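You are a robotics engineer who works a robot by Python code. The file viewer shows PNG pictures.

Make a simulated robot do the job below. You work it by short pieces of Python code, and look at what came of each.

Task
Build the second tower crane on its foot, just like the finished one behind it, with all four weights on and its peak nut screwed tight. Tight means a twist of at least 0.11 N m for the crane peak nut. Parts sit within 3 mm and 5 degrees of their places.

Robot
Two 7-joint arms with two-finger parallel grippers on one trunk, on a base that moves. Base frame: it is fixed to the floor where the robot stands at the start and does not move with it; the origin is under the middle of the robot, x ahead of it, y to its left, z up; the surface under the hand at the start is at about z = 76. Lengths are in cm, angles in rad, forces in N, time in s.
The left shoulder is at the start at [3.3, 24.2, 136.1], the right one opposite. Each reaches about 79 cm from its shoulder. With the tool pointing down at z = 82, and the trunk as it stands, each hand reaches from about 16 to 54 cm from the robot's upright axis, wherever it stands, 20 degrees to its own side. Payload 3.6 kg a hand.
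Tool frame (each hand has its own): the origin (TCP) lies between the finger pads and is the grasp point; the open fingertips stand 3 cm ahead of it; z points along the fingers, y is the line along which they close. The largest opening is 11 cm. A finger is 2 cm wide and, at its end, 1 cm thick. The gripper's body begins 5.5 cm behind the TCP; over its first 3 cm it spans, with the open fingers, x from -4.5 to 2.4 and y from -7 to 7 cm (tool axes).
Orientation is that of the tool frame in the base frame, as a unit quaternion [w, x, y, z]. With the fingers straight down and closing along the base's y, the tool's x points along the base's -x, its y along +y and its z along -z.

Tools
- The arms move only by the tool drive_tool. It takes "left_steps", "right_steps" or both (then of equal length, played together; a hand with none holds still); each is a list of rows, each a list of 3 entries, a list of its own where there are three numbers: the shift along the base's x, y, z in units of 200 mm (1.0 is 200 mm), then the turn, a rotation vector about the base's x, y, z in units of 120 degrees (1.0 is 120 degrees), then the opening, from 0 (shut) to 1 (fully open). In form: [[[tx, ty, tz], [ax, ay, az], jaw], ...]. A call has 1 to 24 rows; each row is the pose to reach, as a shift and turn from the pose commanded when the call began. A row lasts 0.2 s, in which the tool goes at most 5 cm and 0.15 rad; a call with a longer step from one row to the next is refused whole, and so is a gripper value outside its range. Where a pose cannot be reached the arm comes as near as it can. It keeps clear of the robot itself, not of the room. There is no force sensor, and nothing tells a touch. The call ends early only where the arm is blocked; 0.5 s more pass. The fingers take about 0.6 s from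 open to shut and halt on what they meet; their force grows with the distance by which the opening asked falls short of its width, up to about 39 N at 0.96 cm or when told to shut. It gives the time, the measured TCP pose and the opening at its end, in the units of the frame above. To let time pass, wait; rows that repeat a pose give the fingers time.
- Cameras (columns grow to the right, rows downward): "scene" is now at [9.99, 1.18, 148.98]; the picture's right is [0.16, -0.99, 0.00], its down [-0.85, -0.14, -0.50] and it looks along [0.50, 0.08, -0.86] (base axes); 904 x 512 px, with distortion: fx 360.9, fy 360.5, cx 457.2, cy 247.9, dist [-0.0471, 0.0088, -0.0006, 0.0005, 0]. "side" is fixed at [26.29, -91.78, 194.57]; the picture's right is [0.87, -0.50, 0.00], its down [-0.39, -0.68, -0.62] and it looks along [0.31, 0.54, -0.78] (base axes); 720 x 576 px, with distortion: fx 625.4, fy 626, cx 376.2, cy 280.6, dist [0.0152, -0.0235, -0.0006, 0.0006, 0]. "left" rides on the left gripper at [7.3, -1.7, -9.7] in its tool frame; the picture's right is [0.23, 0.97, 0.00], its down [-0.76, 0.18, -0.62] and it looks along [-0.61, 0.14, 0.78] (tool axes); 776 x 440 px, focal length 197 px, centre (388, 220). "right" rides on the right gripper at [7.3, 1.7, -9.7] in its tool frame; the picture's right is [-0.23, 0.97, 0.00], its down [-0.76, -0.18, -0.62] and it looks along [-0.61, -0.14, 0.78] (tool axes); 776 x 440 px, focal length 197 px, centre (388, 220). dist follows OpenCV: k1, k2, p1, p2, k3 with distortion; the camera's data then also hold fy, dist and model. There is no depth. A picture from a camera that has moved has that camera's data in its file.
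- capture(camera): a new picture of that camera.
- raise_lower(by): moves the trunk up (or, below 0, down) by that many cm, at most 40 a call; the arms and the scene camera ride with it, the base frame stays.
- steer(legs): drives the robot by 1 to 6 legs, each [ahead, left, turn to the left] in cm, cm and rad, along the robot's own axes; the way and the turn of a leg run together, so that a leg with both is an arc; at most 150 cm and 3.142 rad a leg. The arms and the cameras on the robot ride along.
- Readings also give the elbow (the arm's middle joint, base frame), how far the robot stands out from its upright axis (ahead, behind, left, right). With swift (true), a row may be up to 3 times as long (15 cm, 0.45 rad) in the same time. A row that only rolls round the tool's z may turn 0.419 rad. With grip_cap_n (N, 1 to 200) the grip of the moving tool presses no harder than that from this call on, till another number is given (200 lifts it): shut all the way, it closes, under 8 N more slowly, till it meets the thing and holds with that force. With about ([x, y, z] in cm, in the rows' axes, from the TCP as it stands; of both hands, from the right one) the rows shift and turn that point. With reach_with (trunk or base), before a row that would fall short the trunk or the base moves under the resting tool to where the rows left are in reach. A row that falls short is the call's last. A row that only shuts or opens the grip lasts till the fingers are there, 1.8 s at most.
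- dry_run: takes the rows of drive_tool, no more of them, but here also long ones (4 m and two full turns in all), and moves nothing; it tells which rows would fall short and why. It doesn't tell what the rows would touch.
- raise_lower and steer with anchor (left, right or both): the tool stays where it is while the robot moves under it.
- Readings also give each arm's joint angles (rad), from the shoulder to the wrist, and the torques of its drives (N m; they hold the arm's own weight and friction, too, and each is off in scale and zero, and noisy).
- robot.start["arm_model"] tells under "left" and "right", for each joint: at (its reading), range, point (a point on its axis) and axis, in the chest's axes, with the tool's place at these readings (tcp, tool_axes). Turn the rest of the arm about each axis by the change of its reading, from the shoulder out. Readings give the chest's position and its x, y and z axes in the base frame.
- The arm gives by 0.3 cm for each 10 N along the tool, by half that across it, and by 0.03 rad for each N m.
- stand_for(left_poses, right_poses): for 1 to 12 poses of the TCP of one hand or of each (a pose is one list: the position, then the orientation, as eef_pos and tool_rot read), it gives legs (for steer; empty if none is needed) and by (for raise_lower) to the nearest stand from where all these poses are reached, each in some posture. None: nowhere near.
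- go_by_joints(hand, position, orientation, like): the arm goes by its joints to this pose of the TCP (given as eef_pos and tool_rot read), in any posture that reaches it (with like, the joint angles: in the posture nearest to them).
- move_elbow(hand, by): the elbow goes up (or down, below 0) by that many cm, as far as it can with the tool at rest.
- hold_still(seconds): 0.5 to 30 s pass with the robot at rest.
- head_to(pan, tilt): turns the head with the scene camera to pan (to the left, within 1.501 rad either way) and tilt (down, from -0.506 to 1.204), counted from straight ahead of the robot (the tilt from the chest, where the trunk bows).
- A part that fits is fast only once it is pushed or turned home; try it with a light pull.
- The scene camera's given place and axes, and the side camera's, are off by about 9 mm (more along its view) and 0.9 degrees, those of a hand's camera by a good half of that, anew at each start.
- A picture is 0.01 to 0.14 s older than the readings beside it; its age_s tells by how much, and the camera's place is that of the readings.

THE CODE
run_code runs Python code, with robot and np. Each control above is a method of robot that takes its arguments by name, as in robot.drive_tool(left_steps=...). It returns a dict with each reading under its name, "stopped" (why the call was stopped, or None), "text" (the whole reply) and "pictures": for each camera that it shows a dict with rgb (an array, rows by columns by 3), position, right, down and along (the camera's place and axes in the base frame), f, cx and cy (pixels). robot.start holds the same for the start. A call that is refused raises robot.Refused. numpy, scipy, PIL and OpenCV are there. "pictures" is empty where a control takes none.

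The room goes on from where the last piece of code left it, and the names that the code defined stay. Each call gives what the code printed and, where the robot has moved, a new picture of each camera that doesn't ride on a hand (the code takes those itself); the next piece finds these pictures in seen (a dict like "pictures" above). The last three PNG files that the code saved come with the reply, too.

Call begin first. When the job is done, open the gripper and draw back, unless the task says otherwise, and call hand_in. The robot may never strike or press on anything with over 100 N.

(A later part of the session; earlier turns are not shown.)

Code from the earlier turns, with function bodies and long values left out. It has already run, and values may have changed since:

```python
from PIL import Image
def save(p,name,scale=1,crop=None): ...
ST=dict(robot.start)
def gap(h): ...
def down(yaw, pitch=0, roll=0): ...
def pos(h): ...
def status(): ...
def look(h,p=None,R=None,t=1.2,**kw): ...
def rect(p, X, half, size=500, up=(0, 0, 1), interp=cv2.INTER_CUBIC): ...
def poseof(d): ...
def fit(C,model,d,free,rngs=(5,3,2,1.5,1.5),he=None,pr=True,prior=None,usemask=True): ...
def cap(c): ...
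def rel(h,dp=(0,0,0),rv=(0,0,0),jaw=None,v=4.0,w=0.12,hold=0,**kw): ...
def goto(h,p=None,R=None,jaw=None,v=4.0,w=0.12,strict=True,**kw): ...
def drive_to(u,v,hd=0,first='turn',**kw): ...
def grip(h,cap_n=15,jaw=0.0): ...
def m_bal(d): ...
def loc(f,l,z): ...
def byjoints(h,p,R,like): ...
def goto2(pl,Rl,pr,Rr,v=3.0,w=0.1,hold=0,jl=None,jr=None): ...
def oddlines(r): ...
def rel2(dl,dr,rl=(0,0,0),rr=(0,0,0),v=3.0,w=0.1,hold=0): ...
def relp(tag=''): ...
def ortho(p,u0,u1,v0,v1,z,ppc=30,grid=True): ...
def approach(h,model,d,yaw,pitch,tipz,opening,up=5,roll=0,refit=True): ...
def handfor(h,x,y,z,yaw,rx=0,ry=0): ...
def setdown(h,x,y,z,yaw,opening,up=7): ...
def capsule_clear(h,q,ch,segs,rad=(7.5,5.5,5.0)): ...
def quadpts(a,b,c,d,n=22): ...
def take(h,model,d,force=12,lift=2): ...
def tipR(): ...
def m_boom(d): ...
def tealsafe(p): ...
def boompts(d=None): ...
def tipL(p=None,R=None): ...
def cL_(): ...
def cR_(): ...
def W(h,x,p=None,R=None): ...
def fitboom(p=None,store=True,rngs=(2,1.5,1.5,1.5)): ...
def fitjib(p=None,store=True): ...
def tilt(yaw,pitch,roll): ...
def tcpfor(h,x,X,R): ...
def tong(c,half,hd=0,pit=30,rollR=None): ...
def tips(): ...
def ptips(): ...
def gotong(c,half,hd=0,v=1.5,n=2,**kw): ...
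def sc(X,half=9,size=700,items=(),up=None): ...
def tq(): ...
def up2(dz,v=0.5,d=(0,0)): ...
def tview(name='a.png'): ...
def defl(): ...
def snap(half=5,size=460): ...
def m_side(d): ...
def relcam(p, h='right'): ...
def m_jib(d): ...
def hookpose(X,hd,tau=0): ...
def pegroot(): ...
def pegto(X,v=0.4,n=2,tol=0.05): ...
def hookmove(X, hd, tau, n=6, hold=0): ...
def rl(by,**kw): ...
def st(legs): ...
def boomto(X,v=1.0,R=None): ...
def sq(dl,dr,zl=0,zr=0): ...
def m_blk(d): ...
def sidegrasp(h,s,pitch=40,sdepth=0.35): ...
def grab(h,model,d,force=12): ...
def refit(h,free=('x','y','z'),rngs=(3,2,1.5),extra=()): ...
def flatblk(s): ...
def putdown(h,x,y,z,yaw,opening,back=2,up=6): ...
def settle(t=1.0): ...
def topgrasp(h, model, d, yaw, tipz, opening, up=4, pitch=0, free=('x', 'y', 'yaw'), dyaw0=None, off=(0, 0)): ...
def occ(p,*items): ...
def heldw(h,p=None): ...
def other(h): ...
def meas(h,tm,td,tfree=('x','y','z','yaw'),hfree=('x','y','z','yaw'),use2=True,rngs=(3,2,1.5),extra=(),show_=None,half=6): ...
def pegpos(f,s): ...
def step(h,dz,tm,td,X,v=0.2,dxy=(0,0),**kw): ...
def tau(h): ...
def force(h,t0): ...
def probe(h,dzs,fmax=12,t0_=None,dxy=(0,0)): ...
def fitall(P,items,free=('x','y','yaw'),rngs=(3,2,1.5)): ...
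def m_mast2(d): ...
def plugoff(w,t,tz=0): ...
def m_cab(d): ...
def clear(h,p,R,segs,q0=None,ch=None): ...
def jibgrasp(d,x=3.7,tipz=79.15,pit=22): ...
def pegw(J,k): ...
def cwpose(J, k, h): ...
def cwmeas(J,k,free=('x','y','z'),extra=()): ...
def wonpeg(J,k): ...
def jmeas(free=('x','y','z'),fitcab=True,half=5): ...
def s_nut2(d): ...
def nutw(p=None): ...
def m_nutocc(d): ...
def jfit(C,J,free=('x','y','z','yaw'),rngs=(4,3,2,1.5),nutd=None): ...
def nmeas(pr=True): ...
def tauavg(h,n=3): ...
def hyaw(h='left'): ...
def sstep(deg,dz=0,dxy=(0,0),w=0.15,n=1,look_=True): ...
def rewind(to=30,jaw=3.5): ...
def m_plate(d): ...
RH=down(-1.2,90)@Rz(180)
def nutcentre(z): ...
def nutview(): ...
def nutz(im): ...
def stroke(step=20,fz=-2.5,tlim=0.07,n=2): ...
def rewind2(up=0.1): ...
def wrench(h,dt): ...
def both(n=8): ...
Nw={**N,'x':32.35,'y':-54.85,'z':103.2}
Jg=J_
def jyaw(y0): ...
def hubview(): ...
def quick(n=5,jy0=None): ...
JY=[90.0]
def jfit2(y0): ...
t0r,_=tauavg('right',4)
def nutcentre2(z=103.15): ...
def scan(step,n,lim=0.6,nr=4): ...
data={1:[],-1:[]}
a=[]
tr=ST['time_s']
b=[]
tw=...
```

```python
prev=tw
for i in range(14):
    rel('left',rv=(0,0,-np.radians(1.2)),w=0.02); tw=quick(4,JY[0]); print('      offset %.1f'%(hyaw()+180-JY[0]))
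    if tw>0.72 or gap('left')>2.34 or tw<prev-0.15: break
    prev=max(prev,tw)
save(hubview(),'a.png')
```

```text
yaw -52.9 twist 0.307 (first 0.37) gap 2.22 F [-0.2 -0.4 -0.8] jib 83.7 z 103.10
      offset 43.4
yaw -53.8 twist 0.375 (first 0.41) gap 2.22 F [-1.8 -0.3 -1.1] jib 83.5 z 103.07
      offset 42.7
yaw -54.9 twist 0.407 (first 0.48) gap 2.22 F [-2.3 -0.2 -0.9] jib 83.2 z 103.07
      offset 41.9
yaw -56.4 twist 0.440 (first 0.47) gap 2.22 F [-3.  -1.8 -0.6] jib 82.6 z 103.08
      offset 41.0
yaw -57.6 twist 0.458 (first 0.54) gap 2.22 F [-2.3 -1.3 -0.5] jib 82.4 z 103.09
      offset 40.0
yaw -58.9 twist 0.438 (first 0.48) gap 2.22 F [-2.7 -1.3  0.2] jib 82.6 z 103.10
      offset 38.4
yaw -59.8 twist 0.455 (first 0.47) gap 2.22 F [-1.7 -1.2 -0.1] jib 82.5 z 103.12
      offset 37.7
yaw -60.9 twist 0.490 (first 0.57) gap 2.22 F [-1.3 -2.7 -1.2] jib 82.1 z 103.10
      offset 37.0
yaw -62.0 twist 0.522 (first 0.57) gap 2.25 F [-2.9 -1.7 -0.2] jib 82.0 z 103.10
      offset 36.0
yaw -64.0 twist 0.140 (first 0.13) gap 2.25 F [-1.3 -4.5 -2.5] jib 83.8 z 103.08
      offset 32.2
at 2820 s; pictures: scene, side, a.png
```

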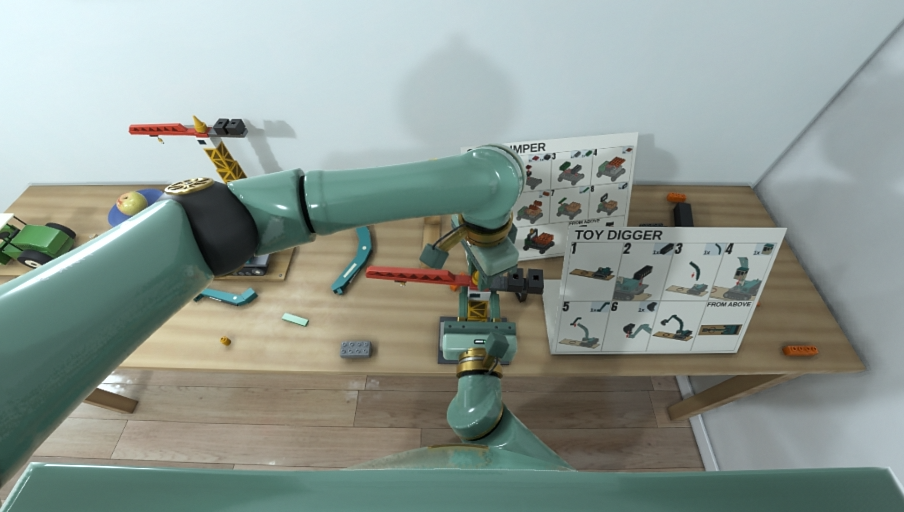

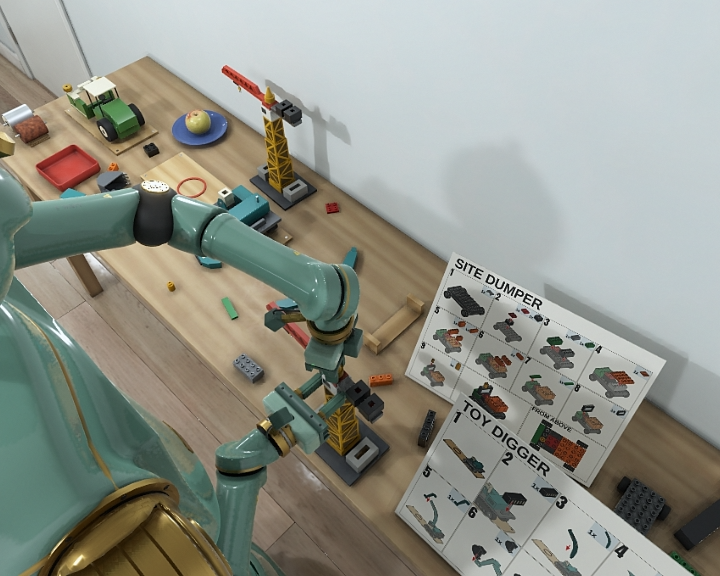

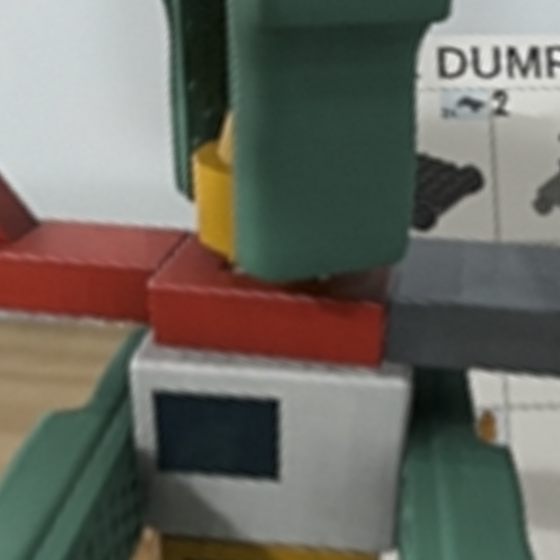

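```python
for i in range(5):
    rel('left',rv=(0,0,-np.radians(3.0)),w=0.06); tw=quick(4,JY[0]); print('      offset %.1f'%(hyaw()+180-JY[0]))
    if tw>0.3: break
data={1:[],-1:[]}
for i in range(5):
    for s in(1,-1):
        rel('left',rv=(0,0,s*np.radians(6.0)),w=0.12); a=[0.097-tau('left')[6]]
        settle(0.5); a.append(0.097-tau('left')[6]); data[s].append(a)
    print(round(hyaw(),1),np.round(data[1][-1],2),np.round(data[-1][-1],2),gap('left'))
for s in(1,-1): print(s,np.mean(data[s],0),np.std(data[s],0)/np.sqrt(5))
tw=quick(4,JY[0]); jy=jyaw(JY[0])
```

```text
yaw -67.1 twist 0.120 (first 0.24) gap 2.25 F [-2.6 -2.4 -0.9] jib 84.4 z 103.07
      offset 28.5
yaw -70.0 twist 0.113 (first 0.20) gap 2.25 F [-1.9 -3.9 -2.1] jib 84.4 z 103.07
      offset 25.7
yaw -73.2 twist 0.120 (first 0.24) gap 2.25 F [-1.9 -4.5 -1.7] jib 84.3 z 103.08
      offset 22.5
yaw -76.2 twist 0.135 (first 0.22) gap 2.25 F [-2.3 -4.7 -1.7] jib 84.4 z 103.07
      offset 19.4
yaw -78.8 twist 0.148 (first 0.26) gap 2.25 F [-2.6 -2.8 -1.9] jib 84.4 z 103.04
      offset 16.7
-79.1 [-0.14 -0.12] [0.06 0.03] 2.23
-79.0 [-0.18 -0.11] [0.25 0.17] 2.23
-79.3 [-0.17 -0.12] [0.23 0.08] 2.23
-79.3 [-0.17 -0.12] [0.26 0.14] 2.23
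-79.3 [-0.18 -0.08] [0.24 0.14] 2.23
1 [-0.171 -0.113] [0.007 0.007]
-1 [0.205 0.109] [0.033 0.023]
yaw -79.4 twist 0.092 (first 0.14) gap 2.23 F [-2.1 -3.  -1.6] jib 84.9 z 103.05
{'y': -54.885, 'z': 103.045, 'yaw': 84.927} n 459 med [0.3]
{'y': -54.854, 'z': 102.056, 'yaw': -1.927} n 73 med [0.16]
at 2842 s; pictures: scene, side
```

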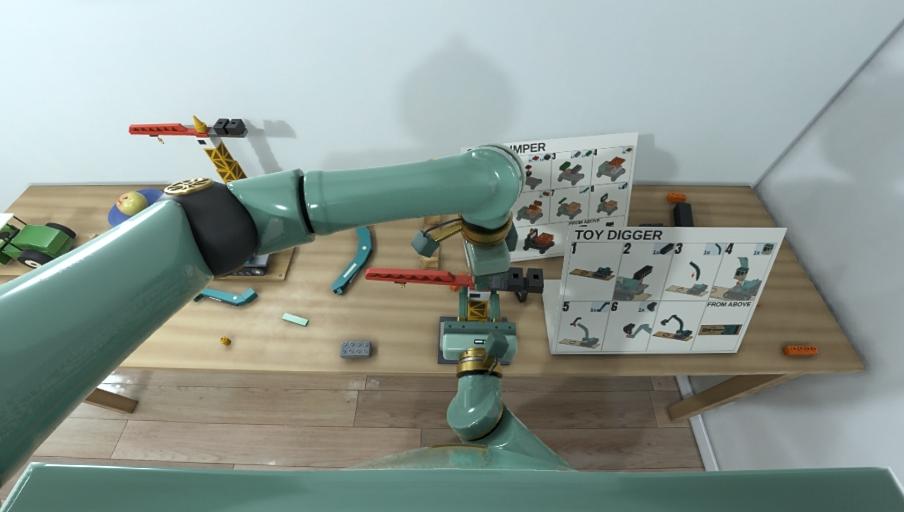

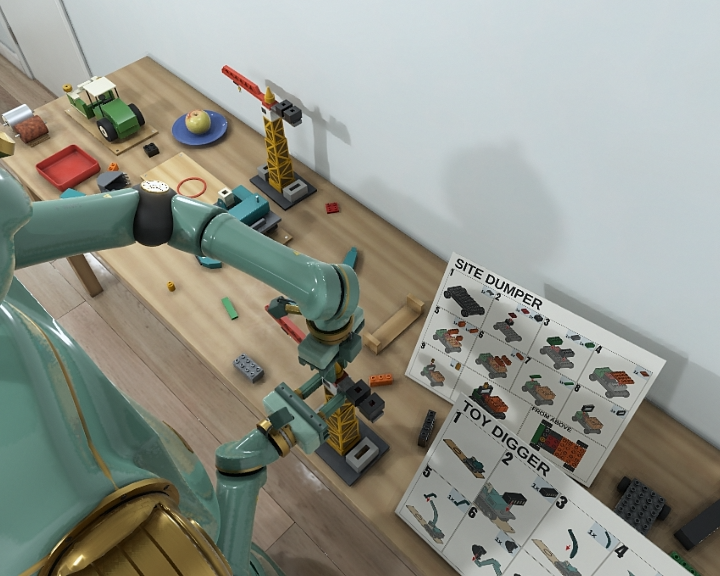

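```python
settle(1.5); rel('left',jaw=3.8/11,hold=2); settle(0.5); rel('left',(0,0,6),v=1); settle(0.6)
jy=jyaw(JY[0]); JY[0]=jy
Jc={**Jg,'x':32.38,'y':-54.85,'z':103.2,'yaw':jy}
Pj=poseof(Jc)[0]+poseof(Jc)[1]@[16.5,0,0]
l=look('left',(Pj[0],Pj[1],110),down(jy-180,0),v=2)
Jc=jfit([l],Jc,('x','yaw'),rngs=(6,4,3,2,1.5),nutd=Nw); Pj=poseof(Jc)[0]+poseof(Jc)[1]@[16.5,0,0]; print(Pj)
l=look('left',(Pj[0],Pj[1],105.5),down(jy-180,0),v=1); status()
save(l,'a.png',1.5)
```

```text
{'y': -54.829, 'z': 103.057, 'yaw': 85.52} n 466 med [0.28]
{'y': -54.817, 'z': 102.08, 'yaw': -1.505} n 75 med [0.16]
{'x': 32.484, 'yaw': 85.736} n 140 med [0.26]
[ 33.711 -38.396 103.209]
t 2853.5 robot [ -7.723 -51.325  -0.442] chest [ -7.066 -51.431 141.45 ] travel [-52.9, 23.4]
left [ 33.891 -38.648 105.36 ] z [ 0.001  0.003 -1.   ] y [ 0.997 -0.077  0.   ] gap 3.81 elbow [ 19.277 -13.768 126.96 ] q [1.035, 0.538, -1.381, 1.705, 1.674, -1.855, 0.077]
right [ 31.019 -54.814 100.1  ] z [ 1.    -0.02   0.004] y [-0.02  -1.     0.002] gap 3.71 elbow [ -6.826 -73.904 110.34 ] q [-0.103, 0.014, -0.78, 1.412, -1.627, -0.988, -0.96]
at 2854 s; pictures: scene, side, a.png
```

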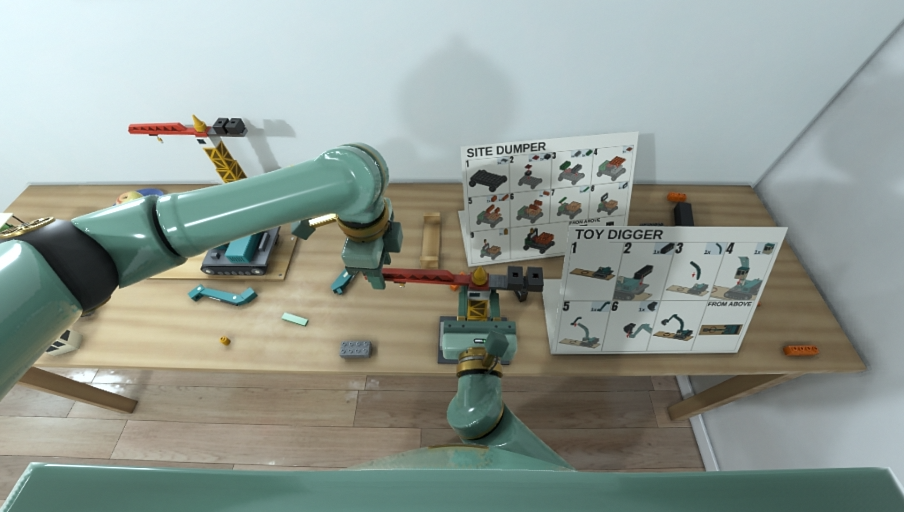

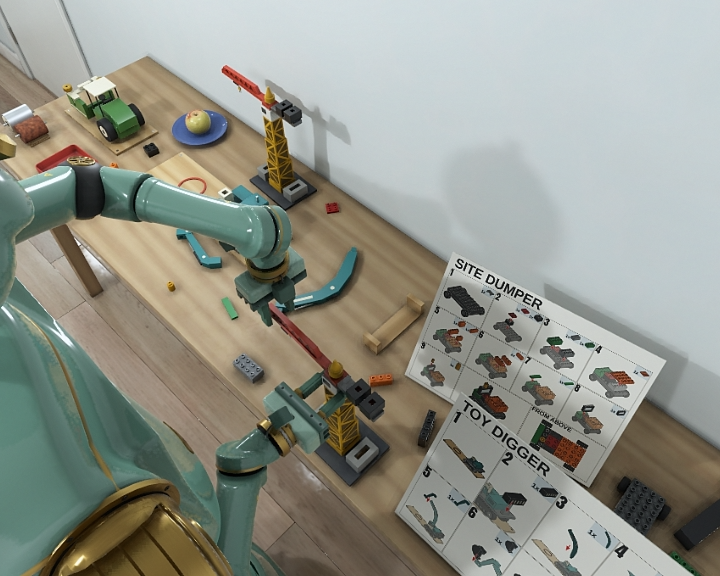

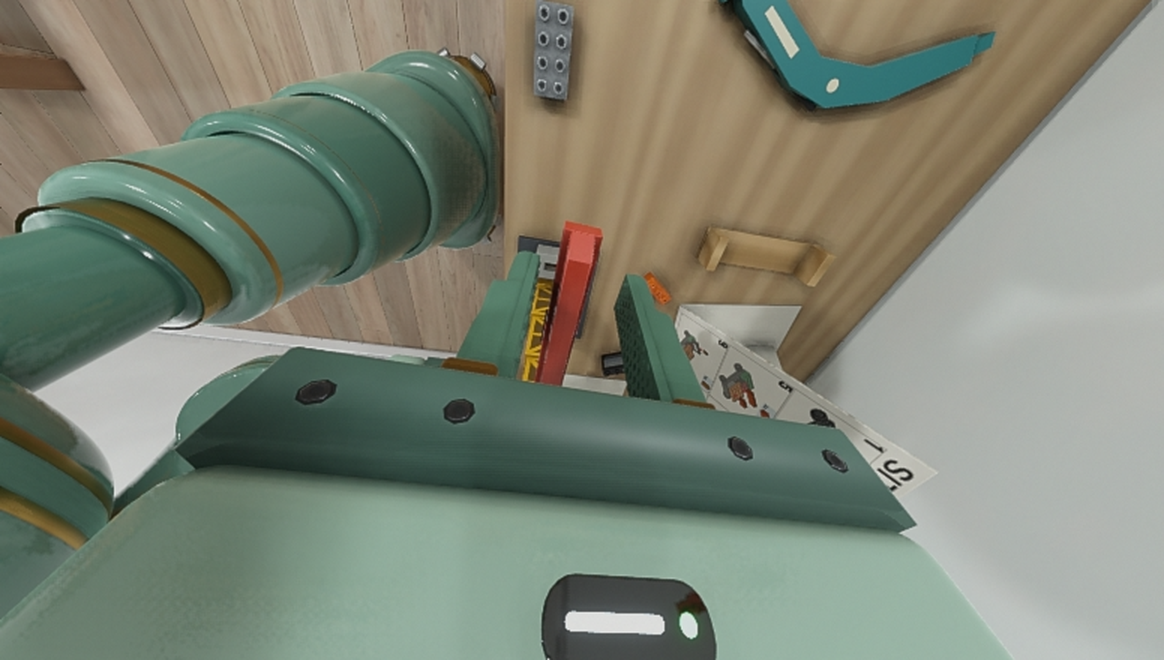

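```python
t0,_=tauavg('left',4); rel('left',(-1.2,0,0),v=0.4); tot=1.2
def jq():
    q_=cap('right'); occ(q_,*[(m_bal,wonpeg({**Jg,'yaw':JY[0]},k)) for k in('c1','c2')],(m_nutocc,Nw))
    j_=fit([q_],m_jib,{**Jg,'x':32.52,'y':-54.8,'z':103.07,'yaw':JY[0]},['y','z','yaw'],rngs=(7,4,3,2,1.5),pr=False); JY[0]=j_['yaw']; return j_['yaw']
for i in range(9):
    rel('left',(-0.2,0,0),v=0.1); tot+=0.2; settle(1.0); F=force('left',t0); print(round(tot,1),'jib %.1f'%jq(),F,force('right',t0r))
    if JY[0]>89.2 or abs(F).max()>7: break
settle(3); print('jib %.1f'%jq(),force('left',t0))
rel('left',(0.5,0,0),v=0.2); settle(1.5); jy=jyaw(JY[0]-0.5)
```

```text
1.4 jib 85.7 [-0.2 -0.4 -0.3] [ 0.  -0.1 -1.7]
1.6 jib 85.9 [-0.7 -0.5 -0.8] [-0.3  0.3 -1.8]
1.8 jib 86.2 [-0.7  0.1 -0.3] [-0.3  0.4 -1.3]
2.0 jib 86.7 [-1.2 -0.2  0.1] [-0.2 -0.3 -0.5]
2.2 jib 87.8 [-2.1 -0.1 -0.9] [-0.6 -0.8 -0.9]
2.4 jib 88.5 [-2.   0.1 -1. ] [ 1.4 -0.5 -1. ]
2.6 jib 89.2 [-1.9  0.1 -1.7] [ 0.9 -0.6 -1.2]
2.8 jib 89.8 [-2.7  0.5 -0.7] [ 2.1 -0.8 -2.1]
jib 90.1 [-1.1  0.3 -0.5]
{'y': -54.804, 'z': 103.018, 'yaw': 90.245} n 447 med [0.31]
{'y': -54.799, 'z': 102.027, 'yaw': -0.94} n 79 med [0.33]
at 2875 s; pictures: scene, side
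```

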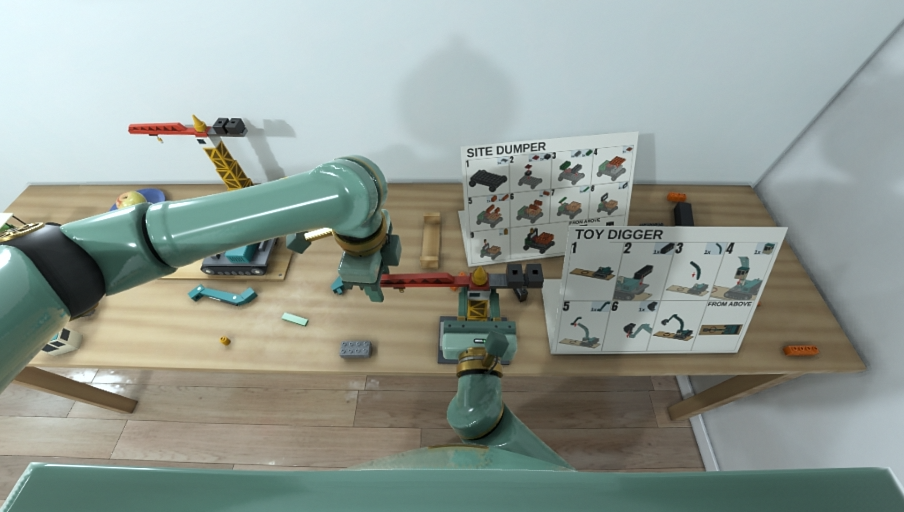

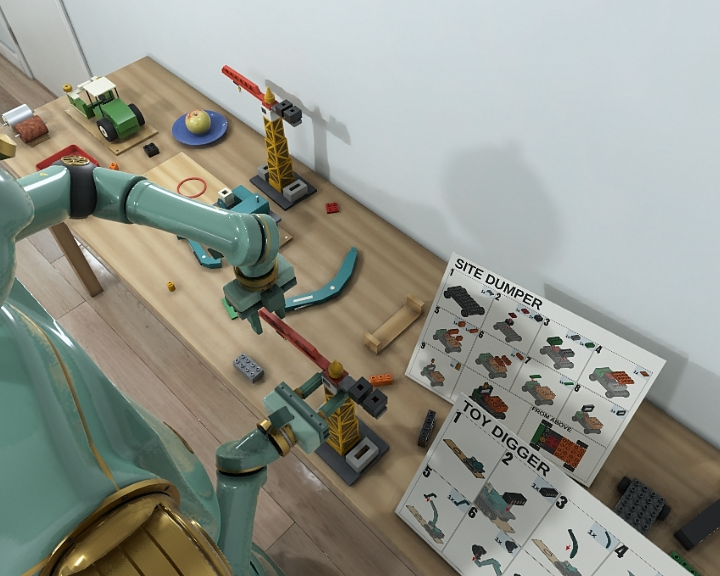

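```python
JY[0]=jy; rel('left',(1.6,0,0),v=0.4)
for i in range(9):
    rel('left',(0.14,0,0),v=0.1); settle(2.0); F=force('left',t0); print('jib %.1f'%jq(),F)
    if JY[0]<89.1 or abs(F).max()>7: break
rel('left',(-1.0,0,0),v=0.3); rel('left',(0,0,6),v=1.5); settle(0.6); jy=jyaw(JY[0]); JY[0]=jy
```

```text
jib 90.0 [ 0.1 -0.  -0. ]
jib 89.7 [0.2 0.1 0.3]
jib 89.4 [0.4 0.3 0.6]
jib 88.6 [ 0.2 -0.1  0.5]
{'y': -54.778, 'z': 103.034, 'yaw': 88.725} n 474 med [0.27]
{'y': -54.721, 'z': 102.052, 'yaw': -1.239} n 76 med [0.21]
at 2890 s; pictures: scene, side
```

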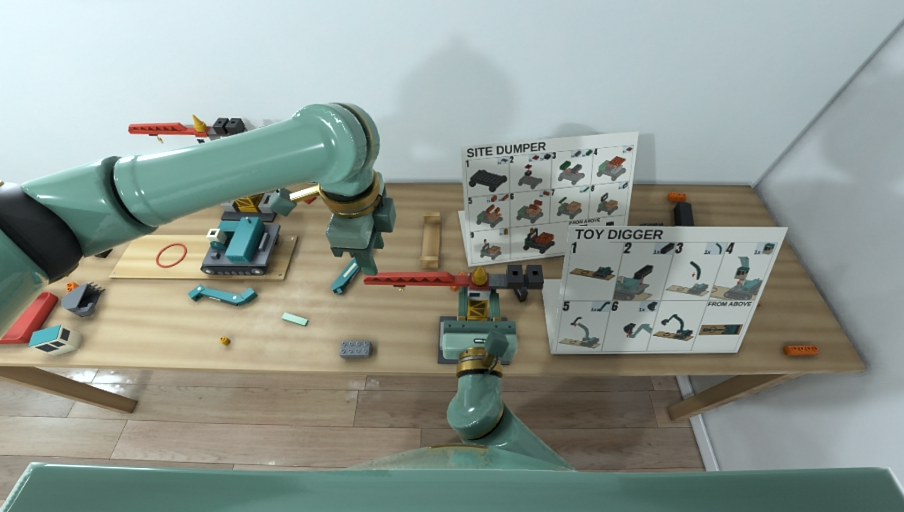

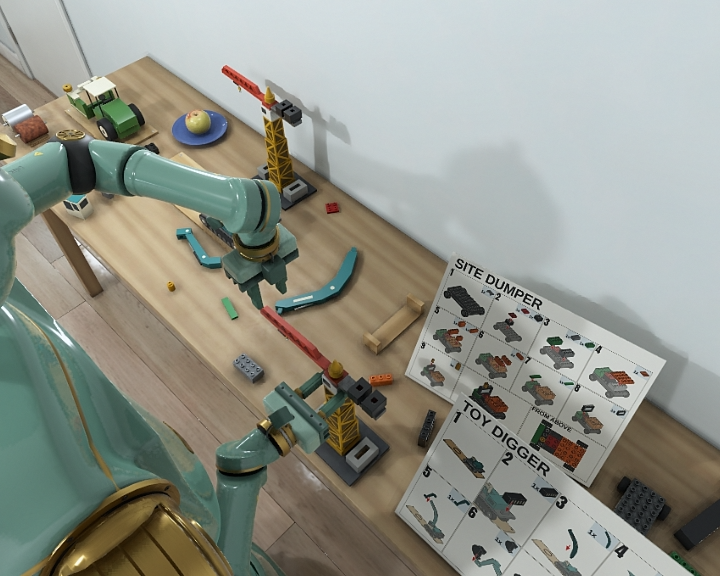

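```python
goto('left',(32.35,-54.85,112),down(-77.5,0),v=2); goto('left',(32.35,-54.85,109),v=1.5,jaw=3.6/11); goto('left',(32.35,-54.85,106.65),v=0.6); settle(0.7)
nutcentre2(); t0,_=tauavg('left',6); print(t0,pos('left'))
rel('left',jaw=2.8/11,hold=2); grip('left',4); grip('left',15); grip('left',35); tw=quick(4,JY[0])
rel('left',rv=(0,0,np.radians(-78.5-hyaw())),w=0.03)
data={1:[],-1:[]}
for i in range(4):
    for s in(1,-1):
        rel('left',rv=(0,0,s*np.radians(6.0)),w=0.12); a=[0.097-tau('left')[6]]
        settle(0.5); a.append(0.097-tau('left')[6]); data[s].append(a)
    print(round(hyaw(),1),np.round(data[1][-1],2),np.round(data[-1][-1],2),gap('left'))
for s in(1,-1): print(s,np.mean(data[s],0))
settle(2); tw=quick(3,JY[0]); print('offset',hyaw()+180-JY[0]); save(hubview(),'a.png')
```

```text
nut-tcp [ 0.105 -0.026 -3.56 ]
nut-tcp [ 0.098 -0.031 -3.559]
nut-tcp [-0.016  0.069 -3.543]
[14.288 -2.403  5.887  2.287 -0.06   0.032  0.093] [ 32.289 -54.868 106.67 ]
gap 2.29
gap 2.23
gap 2.23
yaw -77.8 twist 0.033 (first 0.00) gap 2.23 F [-0.8  0.  -1.7] jib 88.7 z 103.05
-78.3 [-0.16 -0.11] [0.25 0.17] 2.23
-78.3 [-0.2 -0.1] [0.25 0.17] 2.23
-78.2 [-0.18 -0.12] [0.28 0.14] 2.23
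-78.1 [-0.23 -0.07] [0.26 0.14] 2.23
1 [-0.196 -0.103]
-1 [0.257 0.152]
yaw -78.2 twist 0.043 (first 0.04) gap 2.23 F [ 1.5 -1.   1.7] jib 88.6 z 103.09
offset 13.230908959092119
at 2919 s; pictures: scene, side, a.png
```

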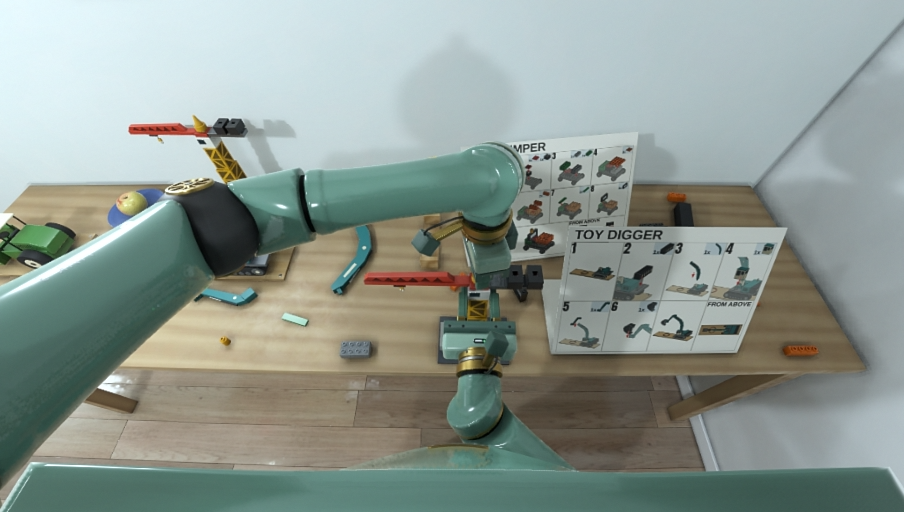

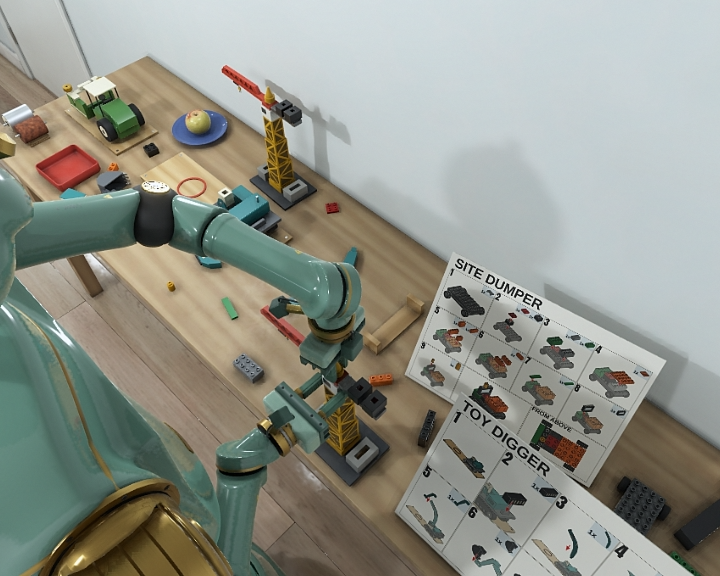

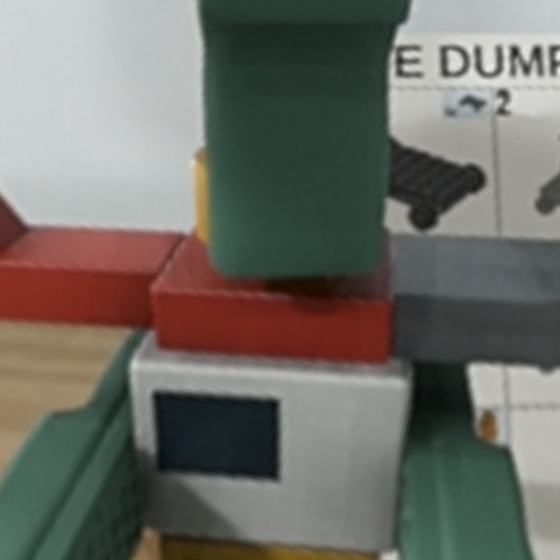

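```python
rel('left',jaw=4.0/11,hold=2); settle(0.5); rel('left',(0,0,6.5),v=1.2)
rel('right',jaw=5.8/11,hold=2); settle(0.6); goto('right',(23,-54.9,100.1),RH,v=1.2)
qF=look('right',(20,-54.9,96),RH,v=1.5)
lT=look('left',(33,-48,114),down(-90,15),v=2)
goto('left',(33,-25,112),v=3)
lS=look('left',(30,-30,92),down(-75,60),v=2.5); status()
save(rect(qF,(32.4,-52,96),17,1000),'a.png'); save(rect(lS,(32.4,-54.8,91),17,1000),'b.png'); save(lT,'c.png',1.5)
```

```text
t 2937.3 robot [ -7.723 -51.325  -0.442] chest [ -6.938 -51.356 141.72 ] travel [-52.9, 23.4]
left [ 30.132 -29.739  91.95 ] z [ 0.225 -0.836 -0.501] y [ 0.965  0.261 -0.001] gap 4.06 elbow [  1.952  -8.732 117.14 ] q [0.209, 0.688, -0.677, 1.234, 2.316, -1.028, -1.539]
right [ 20.202 -54.968  96.09 ] z [ 1.    -0.017  0.004] y [-0.017 -1.     0.002] gap 5.82 elbow [ -0.885 -79.578 110.78 ] q [0.152, 0.215, -1.567, 1.344, -0.862, -1.85, -0.548]
at 2937 s; pictures: scene, side, a.png, b.png, c.png
```

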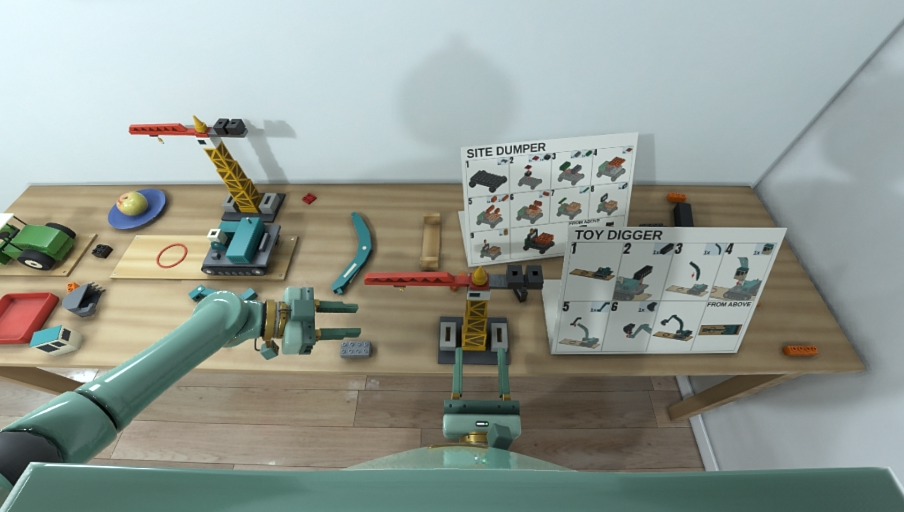

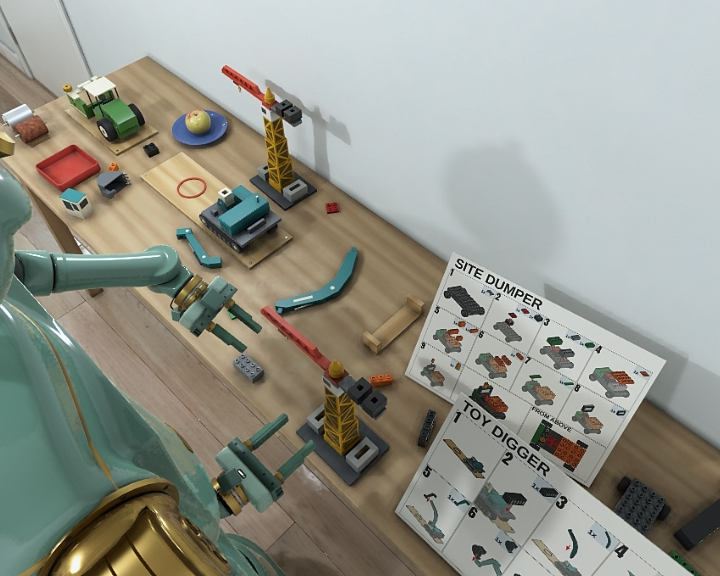

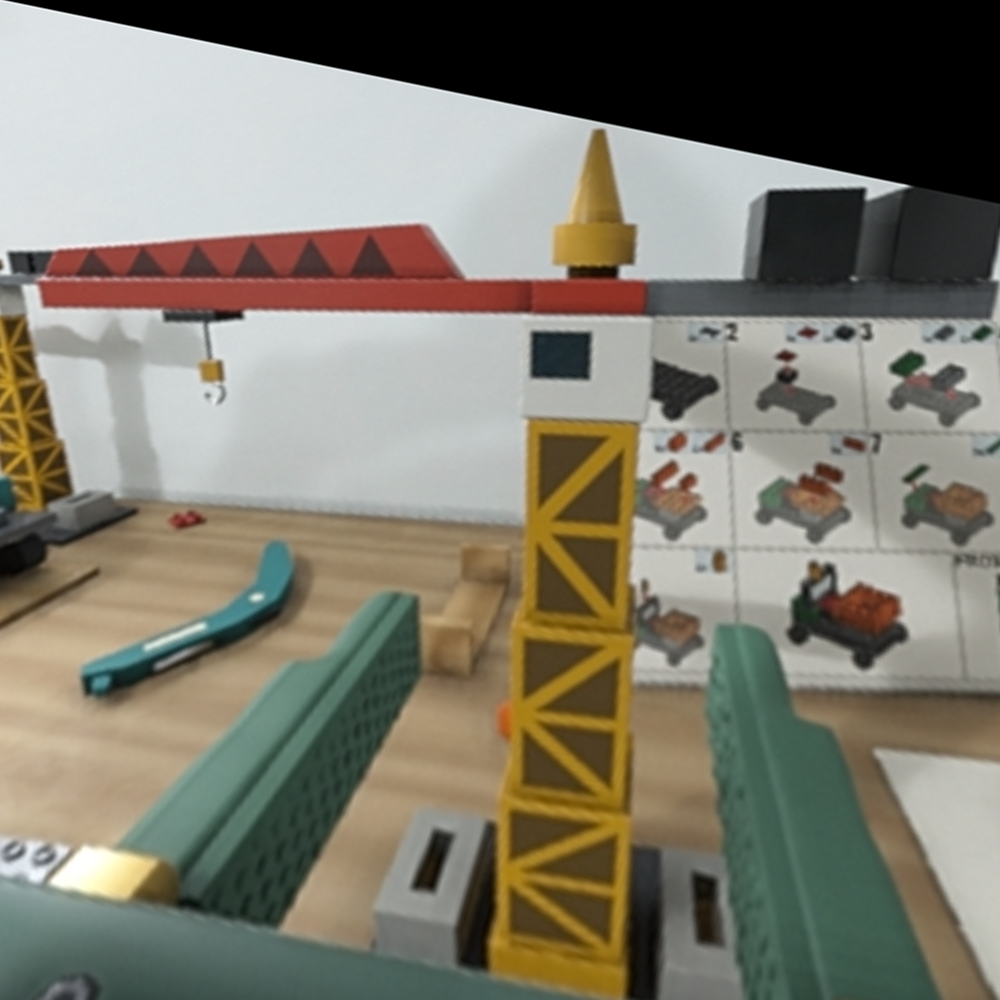

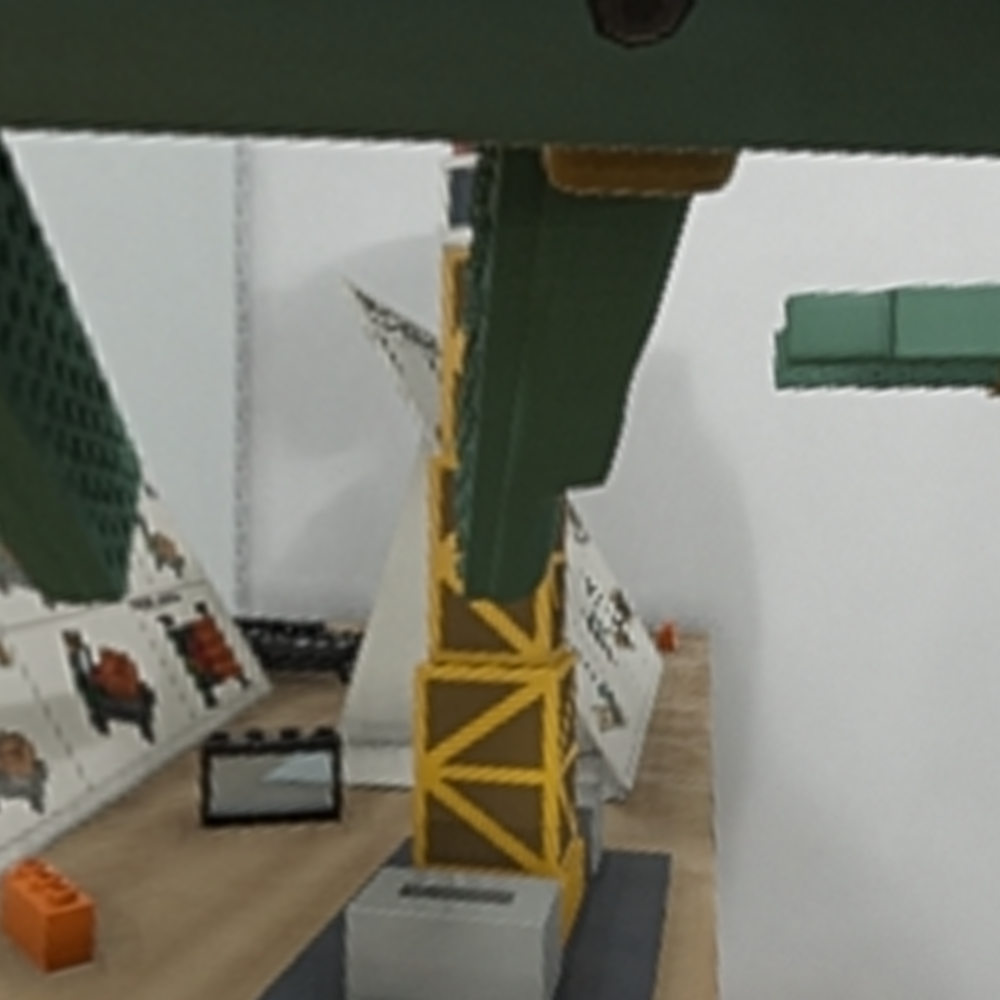

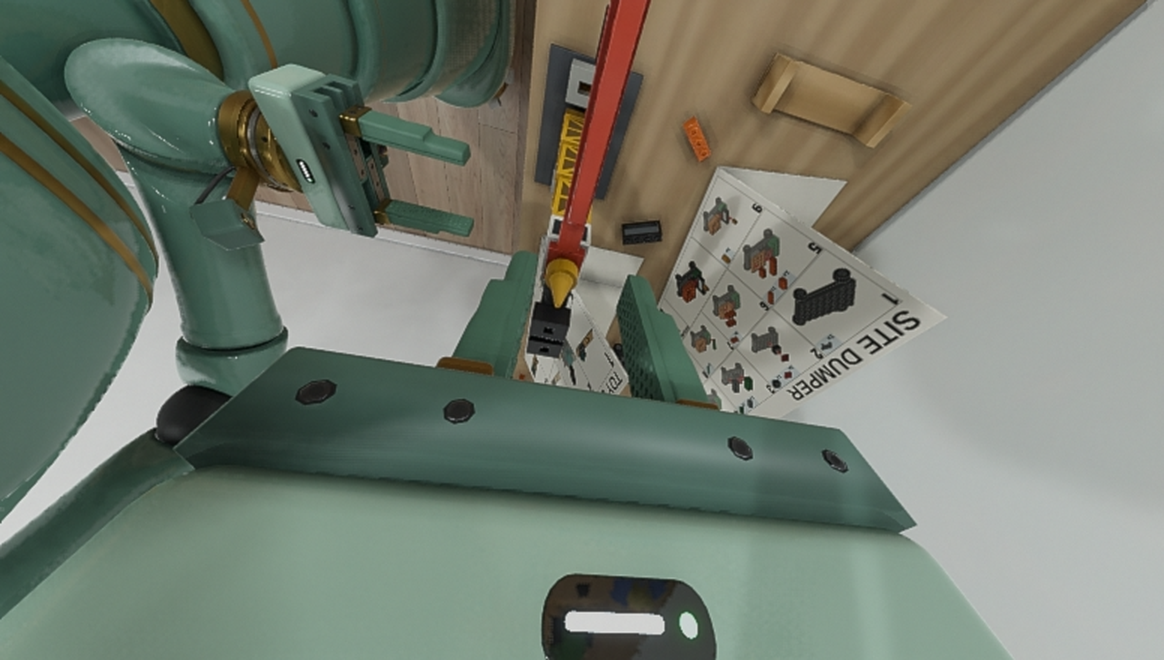

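```python
import inspect
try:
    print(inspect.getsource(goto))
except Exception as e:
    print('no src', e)
try:
    status()
except Exception as e:
    print('status err', e)
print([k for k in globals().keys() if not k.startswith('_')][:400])
```

```text
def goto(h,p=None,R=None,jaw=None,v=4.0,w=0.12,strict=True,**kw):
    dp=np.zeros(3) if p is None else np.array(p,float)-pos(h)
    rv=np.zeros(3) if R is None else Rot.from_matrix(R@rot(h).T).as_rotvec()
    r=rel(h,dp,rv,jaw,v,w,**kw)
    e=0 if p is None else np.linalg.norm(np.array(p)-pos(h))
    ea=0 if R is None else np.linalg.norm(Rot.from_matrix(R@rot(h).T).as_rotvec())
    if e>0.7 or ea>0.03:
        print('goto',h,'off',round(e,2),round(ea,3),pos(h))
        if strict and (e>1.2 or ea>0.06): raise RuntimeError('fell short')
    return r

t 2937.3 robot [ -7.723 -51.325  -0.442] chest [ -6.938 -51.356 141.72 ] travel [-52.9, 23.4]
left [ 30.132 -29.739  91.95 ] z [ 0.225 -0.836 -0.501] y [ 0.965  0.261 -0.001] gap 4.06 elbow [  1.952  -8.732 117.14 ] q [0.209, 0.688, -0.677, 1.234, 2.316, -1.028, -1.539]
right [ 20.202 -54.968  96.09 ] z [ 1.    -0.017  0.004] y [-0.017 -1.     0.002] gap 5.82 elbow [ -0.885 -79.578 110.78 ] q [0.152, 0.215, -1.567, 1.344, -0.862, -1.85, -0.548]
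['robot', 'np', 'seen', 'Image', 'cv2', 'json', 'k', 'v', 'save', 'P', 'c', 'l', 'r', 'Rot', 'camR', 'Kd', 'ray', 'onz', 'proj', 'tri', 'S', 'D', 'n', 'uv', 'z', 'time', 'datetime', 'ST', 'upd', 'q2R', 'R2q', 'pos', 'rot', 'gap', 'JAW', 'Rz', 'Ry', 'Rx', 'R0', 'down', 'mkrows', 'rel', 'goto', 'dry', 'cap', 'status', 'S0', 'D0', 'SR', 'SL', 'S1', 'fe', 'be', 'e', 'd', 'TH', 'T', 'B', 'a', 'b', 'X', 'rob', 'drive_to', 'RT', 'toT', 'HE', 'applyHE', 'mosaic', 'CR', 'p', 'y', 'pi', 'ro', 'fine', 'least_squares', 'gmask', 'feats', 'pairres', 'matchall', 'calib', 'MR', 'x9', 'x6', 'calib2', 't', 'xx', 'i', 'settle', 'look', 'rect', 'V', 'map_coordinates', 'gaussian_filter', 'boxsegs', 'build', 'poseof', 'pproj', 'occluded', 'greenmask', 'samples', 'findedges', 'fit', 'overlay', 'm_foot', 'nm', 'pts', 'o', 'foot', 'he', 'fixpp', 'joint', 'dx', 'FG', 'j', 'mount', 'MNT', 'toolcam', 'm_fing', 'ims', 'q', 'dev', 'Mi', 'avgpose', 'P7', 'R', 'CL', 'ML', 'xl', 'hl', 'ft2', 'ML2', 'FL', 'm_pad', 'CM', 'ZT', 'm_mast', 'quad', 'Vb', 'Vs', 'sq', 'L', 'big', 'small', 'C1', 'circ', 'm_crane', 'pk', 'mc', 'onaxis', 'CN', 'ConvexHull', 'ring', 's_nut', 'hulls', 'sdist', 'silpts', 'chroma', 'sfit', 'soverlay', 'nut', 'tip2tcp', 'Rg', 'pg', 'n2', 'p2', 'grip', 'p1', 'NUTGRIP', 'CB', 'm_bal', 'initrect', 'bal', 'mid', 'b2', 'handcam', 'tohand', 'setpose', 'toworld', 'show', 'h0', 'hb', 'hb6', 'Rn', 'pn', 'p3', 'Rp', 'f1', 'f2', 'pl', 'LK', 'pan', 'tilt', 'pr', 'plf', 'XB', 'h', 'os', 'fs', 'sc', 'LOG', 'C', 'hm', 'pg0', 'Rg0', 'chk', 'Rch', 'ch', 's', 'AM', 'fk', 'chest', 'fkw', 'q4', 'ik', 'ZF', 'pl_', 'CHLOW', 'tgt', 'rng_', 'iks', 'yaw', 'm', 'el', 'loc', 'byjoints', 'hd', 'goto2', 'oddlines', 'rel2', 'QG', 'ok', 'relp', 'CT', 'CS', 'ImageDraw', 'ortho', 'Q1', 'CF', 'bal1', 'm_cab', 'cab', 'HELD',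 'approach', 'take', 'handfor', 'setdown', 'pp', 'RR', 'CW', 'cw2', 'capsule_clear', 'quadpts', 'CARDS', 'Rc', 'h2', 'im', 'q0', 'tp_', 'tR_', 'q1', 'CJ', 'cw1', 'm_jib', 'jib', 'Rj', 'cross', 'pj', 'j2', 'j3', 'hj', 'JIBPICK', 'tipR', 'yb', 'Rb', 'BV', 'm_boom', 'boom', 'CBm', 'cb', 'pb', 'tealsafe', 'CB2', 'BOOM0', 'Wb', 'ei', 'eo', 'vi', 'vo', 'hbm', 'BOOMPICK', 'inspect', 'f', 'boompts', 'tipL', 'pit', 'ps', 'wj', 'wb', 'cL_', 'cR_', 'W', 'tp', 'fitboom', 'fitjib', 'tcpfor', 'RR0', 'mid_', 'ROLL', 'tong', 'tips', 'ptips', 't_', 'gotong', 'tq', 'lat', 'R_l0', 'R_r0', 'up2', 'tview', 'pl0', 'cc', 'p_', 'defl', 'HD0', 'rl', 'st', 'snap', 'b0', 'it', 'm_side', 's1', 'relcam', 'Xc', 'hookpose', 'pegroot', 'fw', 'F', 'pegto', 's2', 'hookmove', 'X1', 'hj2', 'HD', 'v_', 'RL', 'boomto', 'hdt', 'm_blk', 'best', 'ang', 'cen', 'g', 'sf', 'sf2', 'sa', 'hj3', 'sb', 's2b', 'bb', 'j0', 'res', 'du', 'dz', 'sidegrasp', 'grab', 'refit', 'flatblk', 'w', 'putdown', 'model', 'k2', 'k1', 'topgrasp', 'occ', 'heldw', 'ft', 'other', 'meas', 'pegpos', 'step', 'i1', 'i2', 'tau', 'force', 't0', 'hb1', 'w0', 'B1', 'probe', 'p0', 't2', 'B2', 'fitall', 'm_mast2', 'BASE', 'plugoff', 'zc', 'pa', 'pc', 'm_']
at 2937 s; pictures: none, as the robot has not moved
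```

```python
goto('left',[26,-16,95],strict=False)
status()
```

```text
t 2938.5 robot [ -7.723 -51.325  -0.442] chest [ -6.935 -51.346 141.67 ] travel [-52.9, 23.4]
left [ 25.535 -16.078  95.07 ] z [ 0.226 -0.837 -0.499] y [0.966 0.26  0.001] gap 4.06 elbow [ -2.259  -3.628 121.19 ] q [0.028, 0.901, -0.443, 1.201, 2.578, -1.332, -1.613]
right [ 20.195 -54.956  96.08 ] z [ 1.    -0.02   0.004] y [-0.02  -1.     0.002] gap 5.82 elbow [ -0.709 -79.413 110.9  ] q [0.154, 0.216, -1.567, 1.346, -0.862, -1.85, -0.55]
at 2938 s; pictures: scene, side
```

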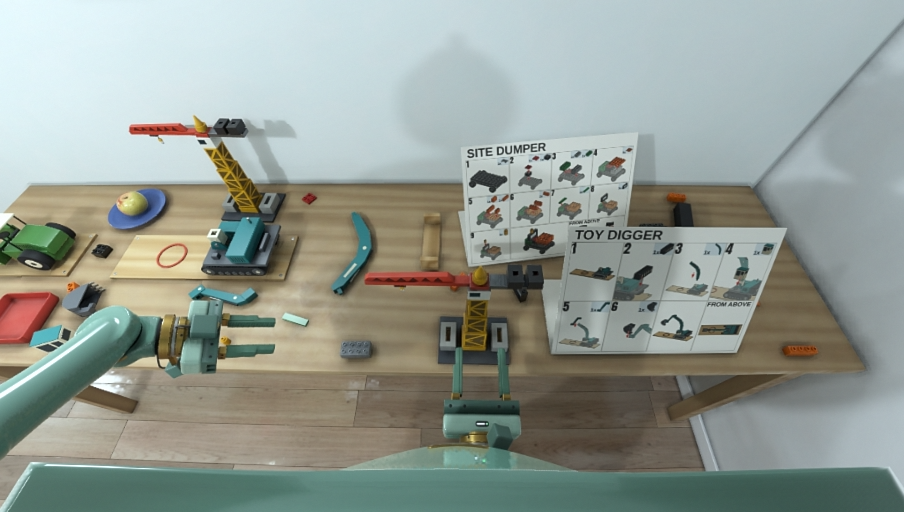

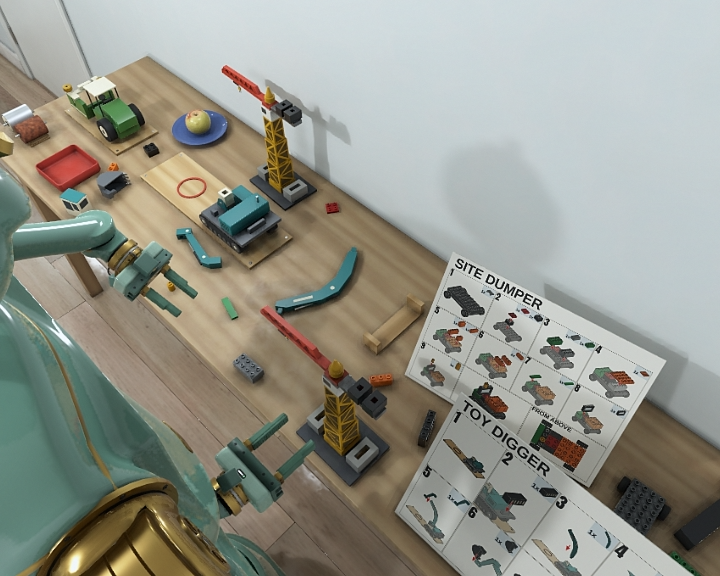

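```python
drive_to(-20,-51.3,0)
robot.hold_still(seconds=3)
status()
pr_=robot.capture(camera='right')['pictures']['right']['rgb']
Image.fromarray(pr_).resize((1552,880),Image.LANCZOS).save('final_right.png')
sd=robot.capture(camera='side')['pictures']['side']['rgb']
a_=Image.fromarray(sd[50:230,200:380]).resize((720,720),Image.LANCZOS)
b_=Image.fromarray(sd[290:500,220:430]).resize((720,720),Image.LANCZOS)
o_=Image.new('RGB',(1440,720)); o_.paste(a_,(0,0)); o_.paste(b_,(720,0)); o_.save('final_side.png')
```

```text
robot at [-19.762 -51.367  -0.212]
t 2940.3 robot [-19.762 -51.367  -0.212] chest [-19.118 -51.417 141.59 ] travel [-52.9, 23.4]
left [ 13.657 -16.211  94.94 ] z [ 0.223 -0.837 -0.5  ] y [ 0.966  0.258 -0.001] gap 4.06 elbow [-14.228  -3.681 121.4  ] q [0.031, 0.899, -0.443, 1.197, 2.576, -1.333, -1.611]
right [  7.997 -55.075  96.06 ] z [ 1.    -0.02   0.004] y [-0.02  -1.     0.002] gap 5.82 elbow [-12.897 -79.535 110.54 ] q [0.154, 0.216, -1.567, 1.346, -0.862, -1.85, -0.55]
at 2943 s; pictures: scene, side, final_right.png, final_side.png
```

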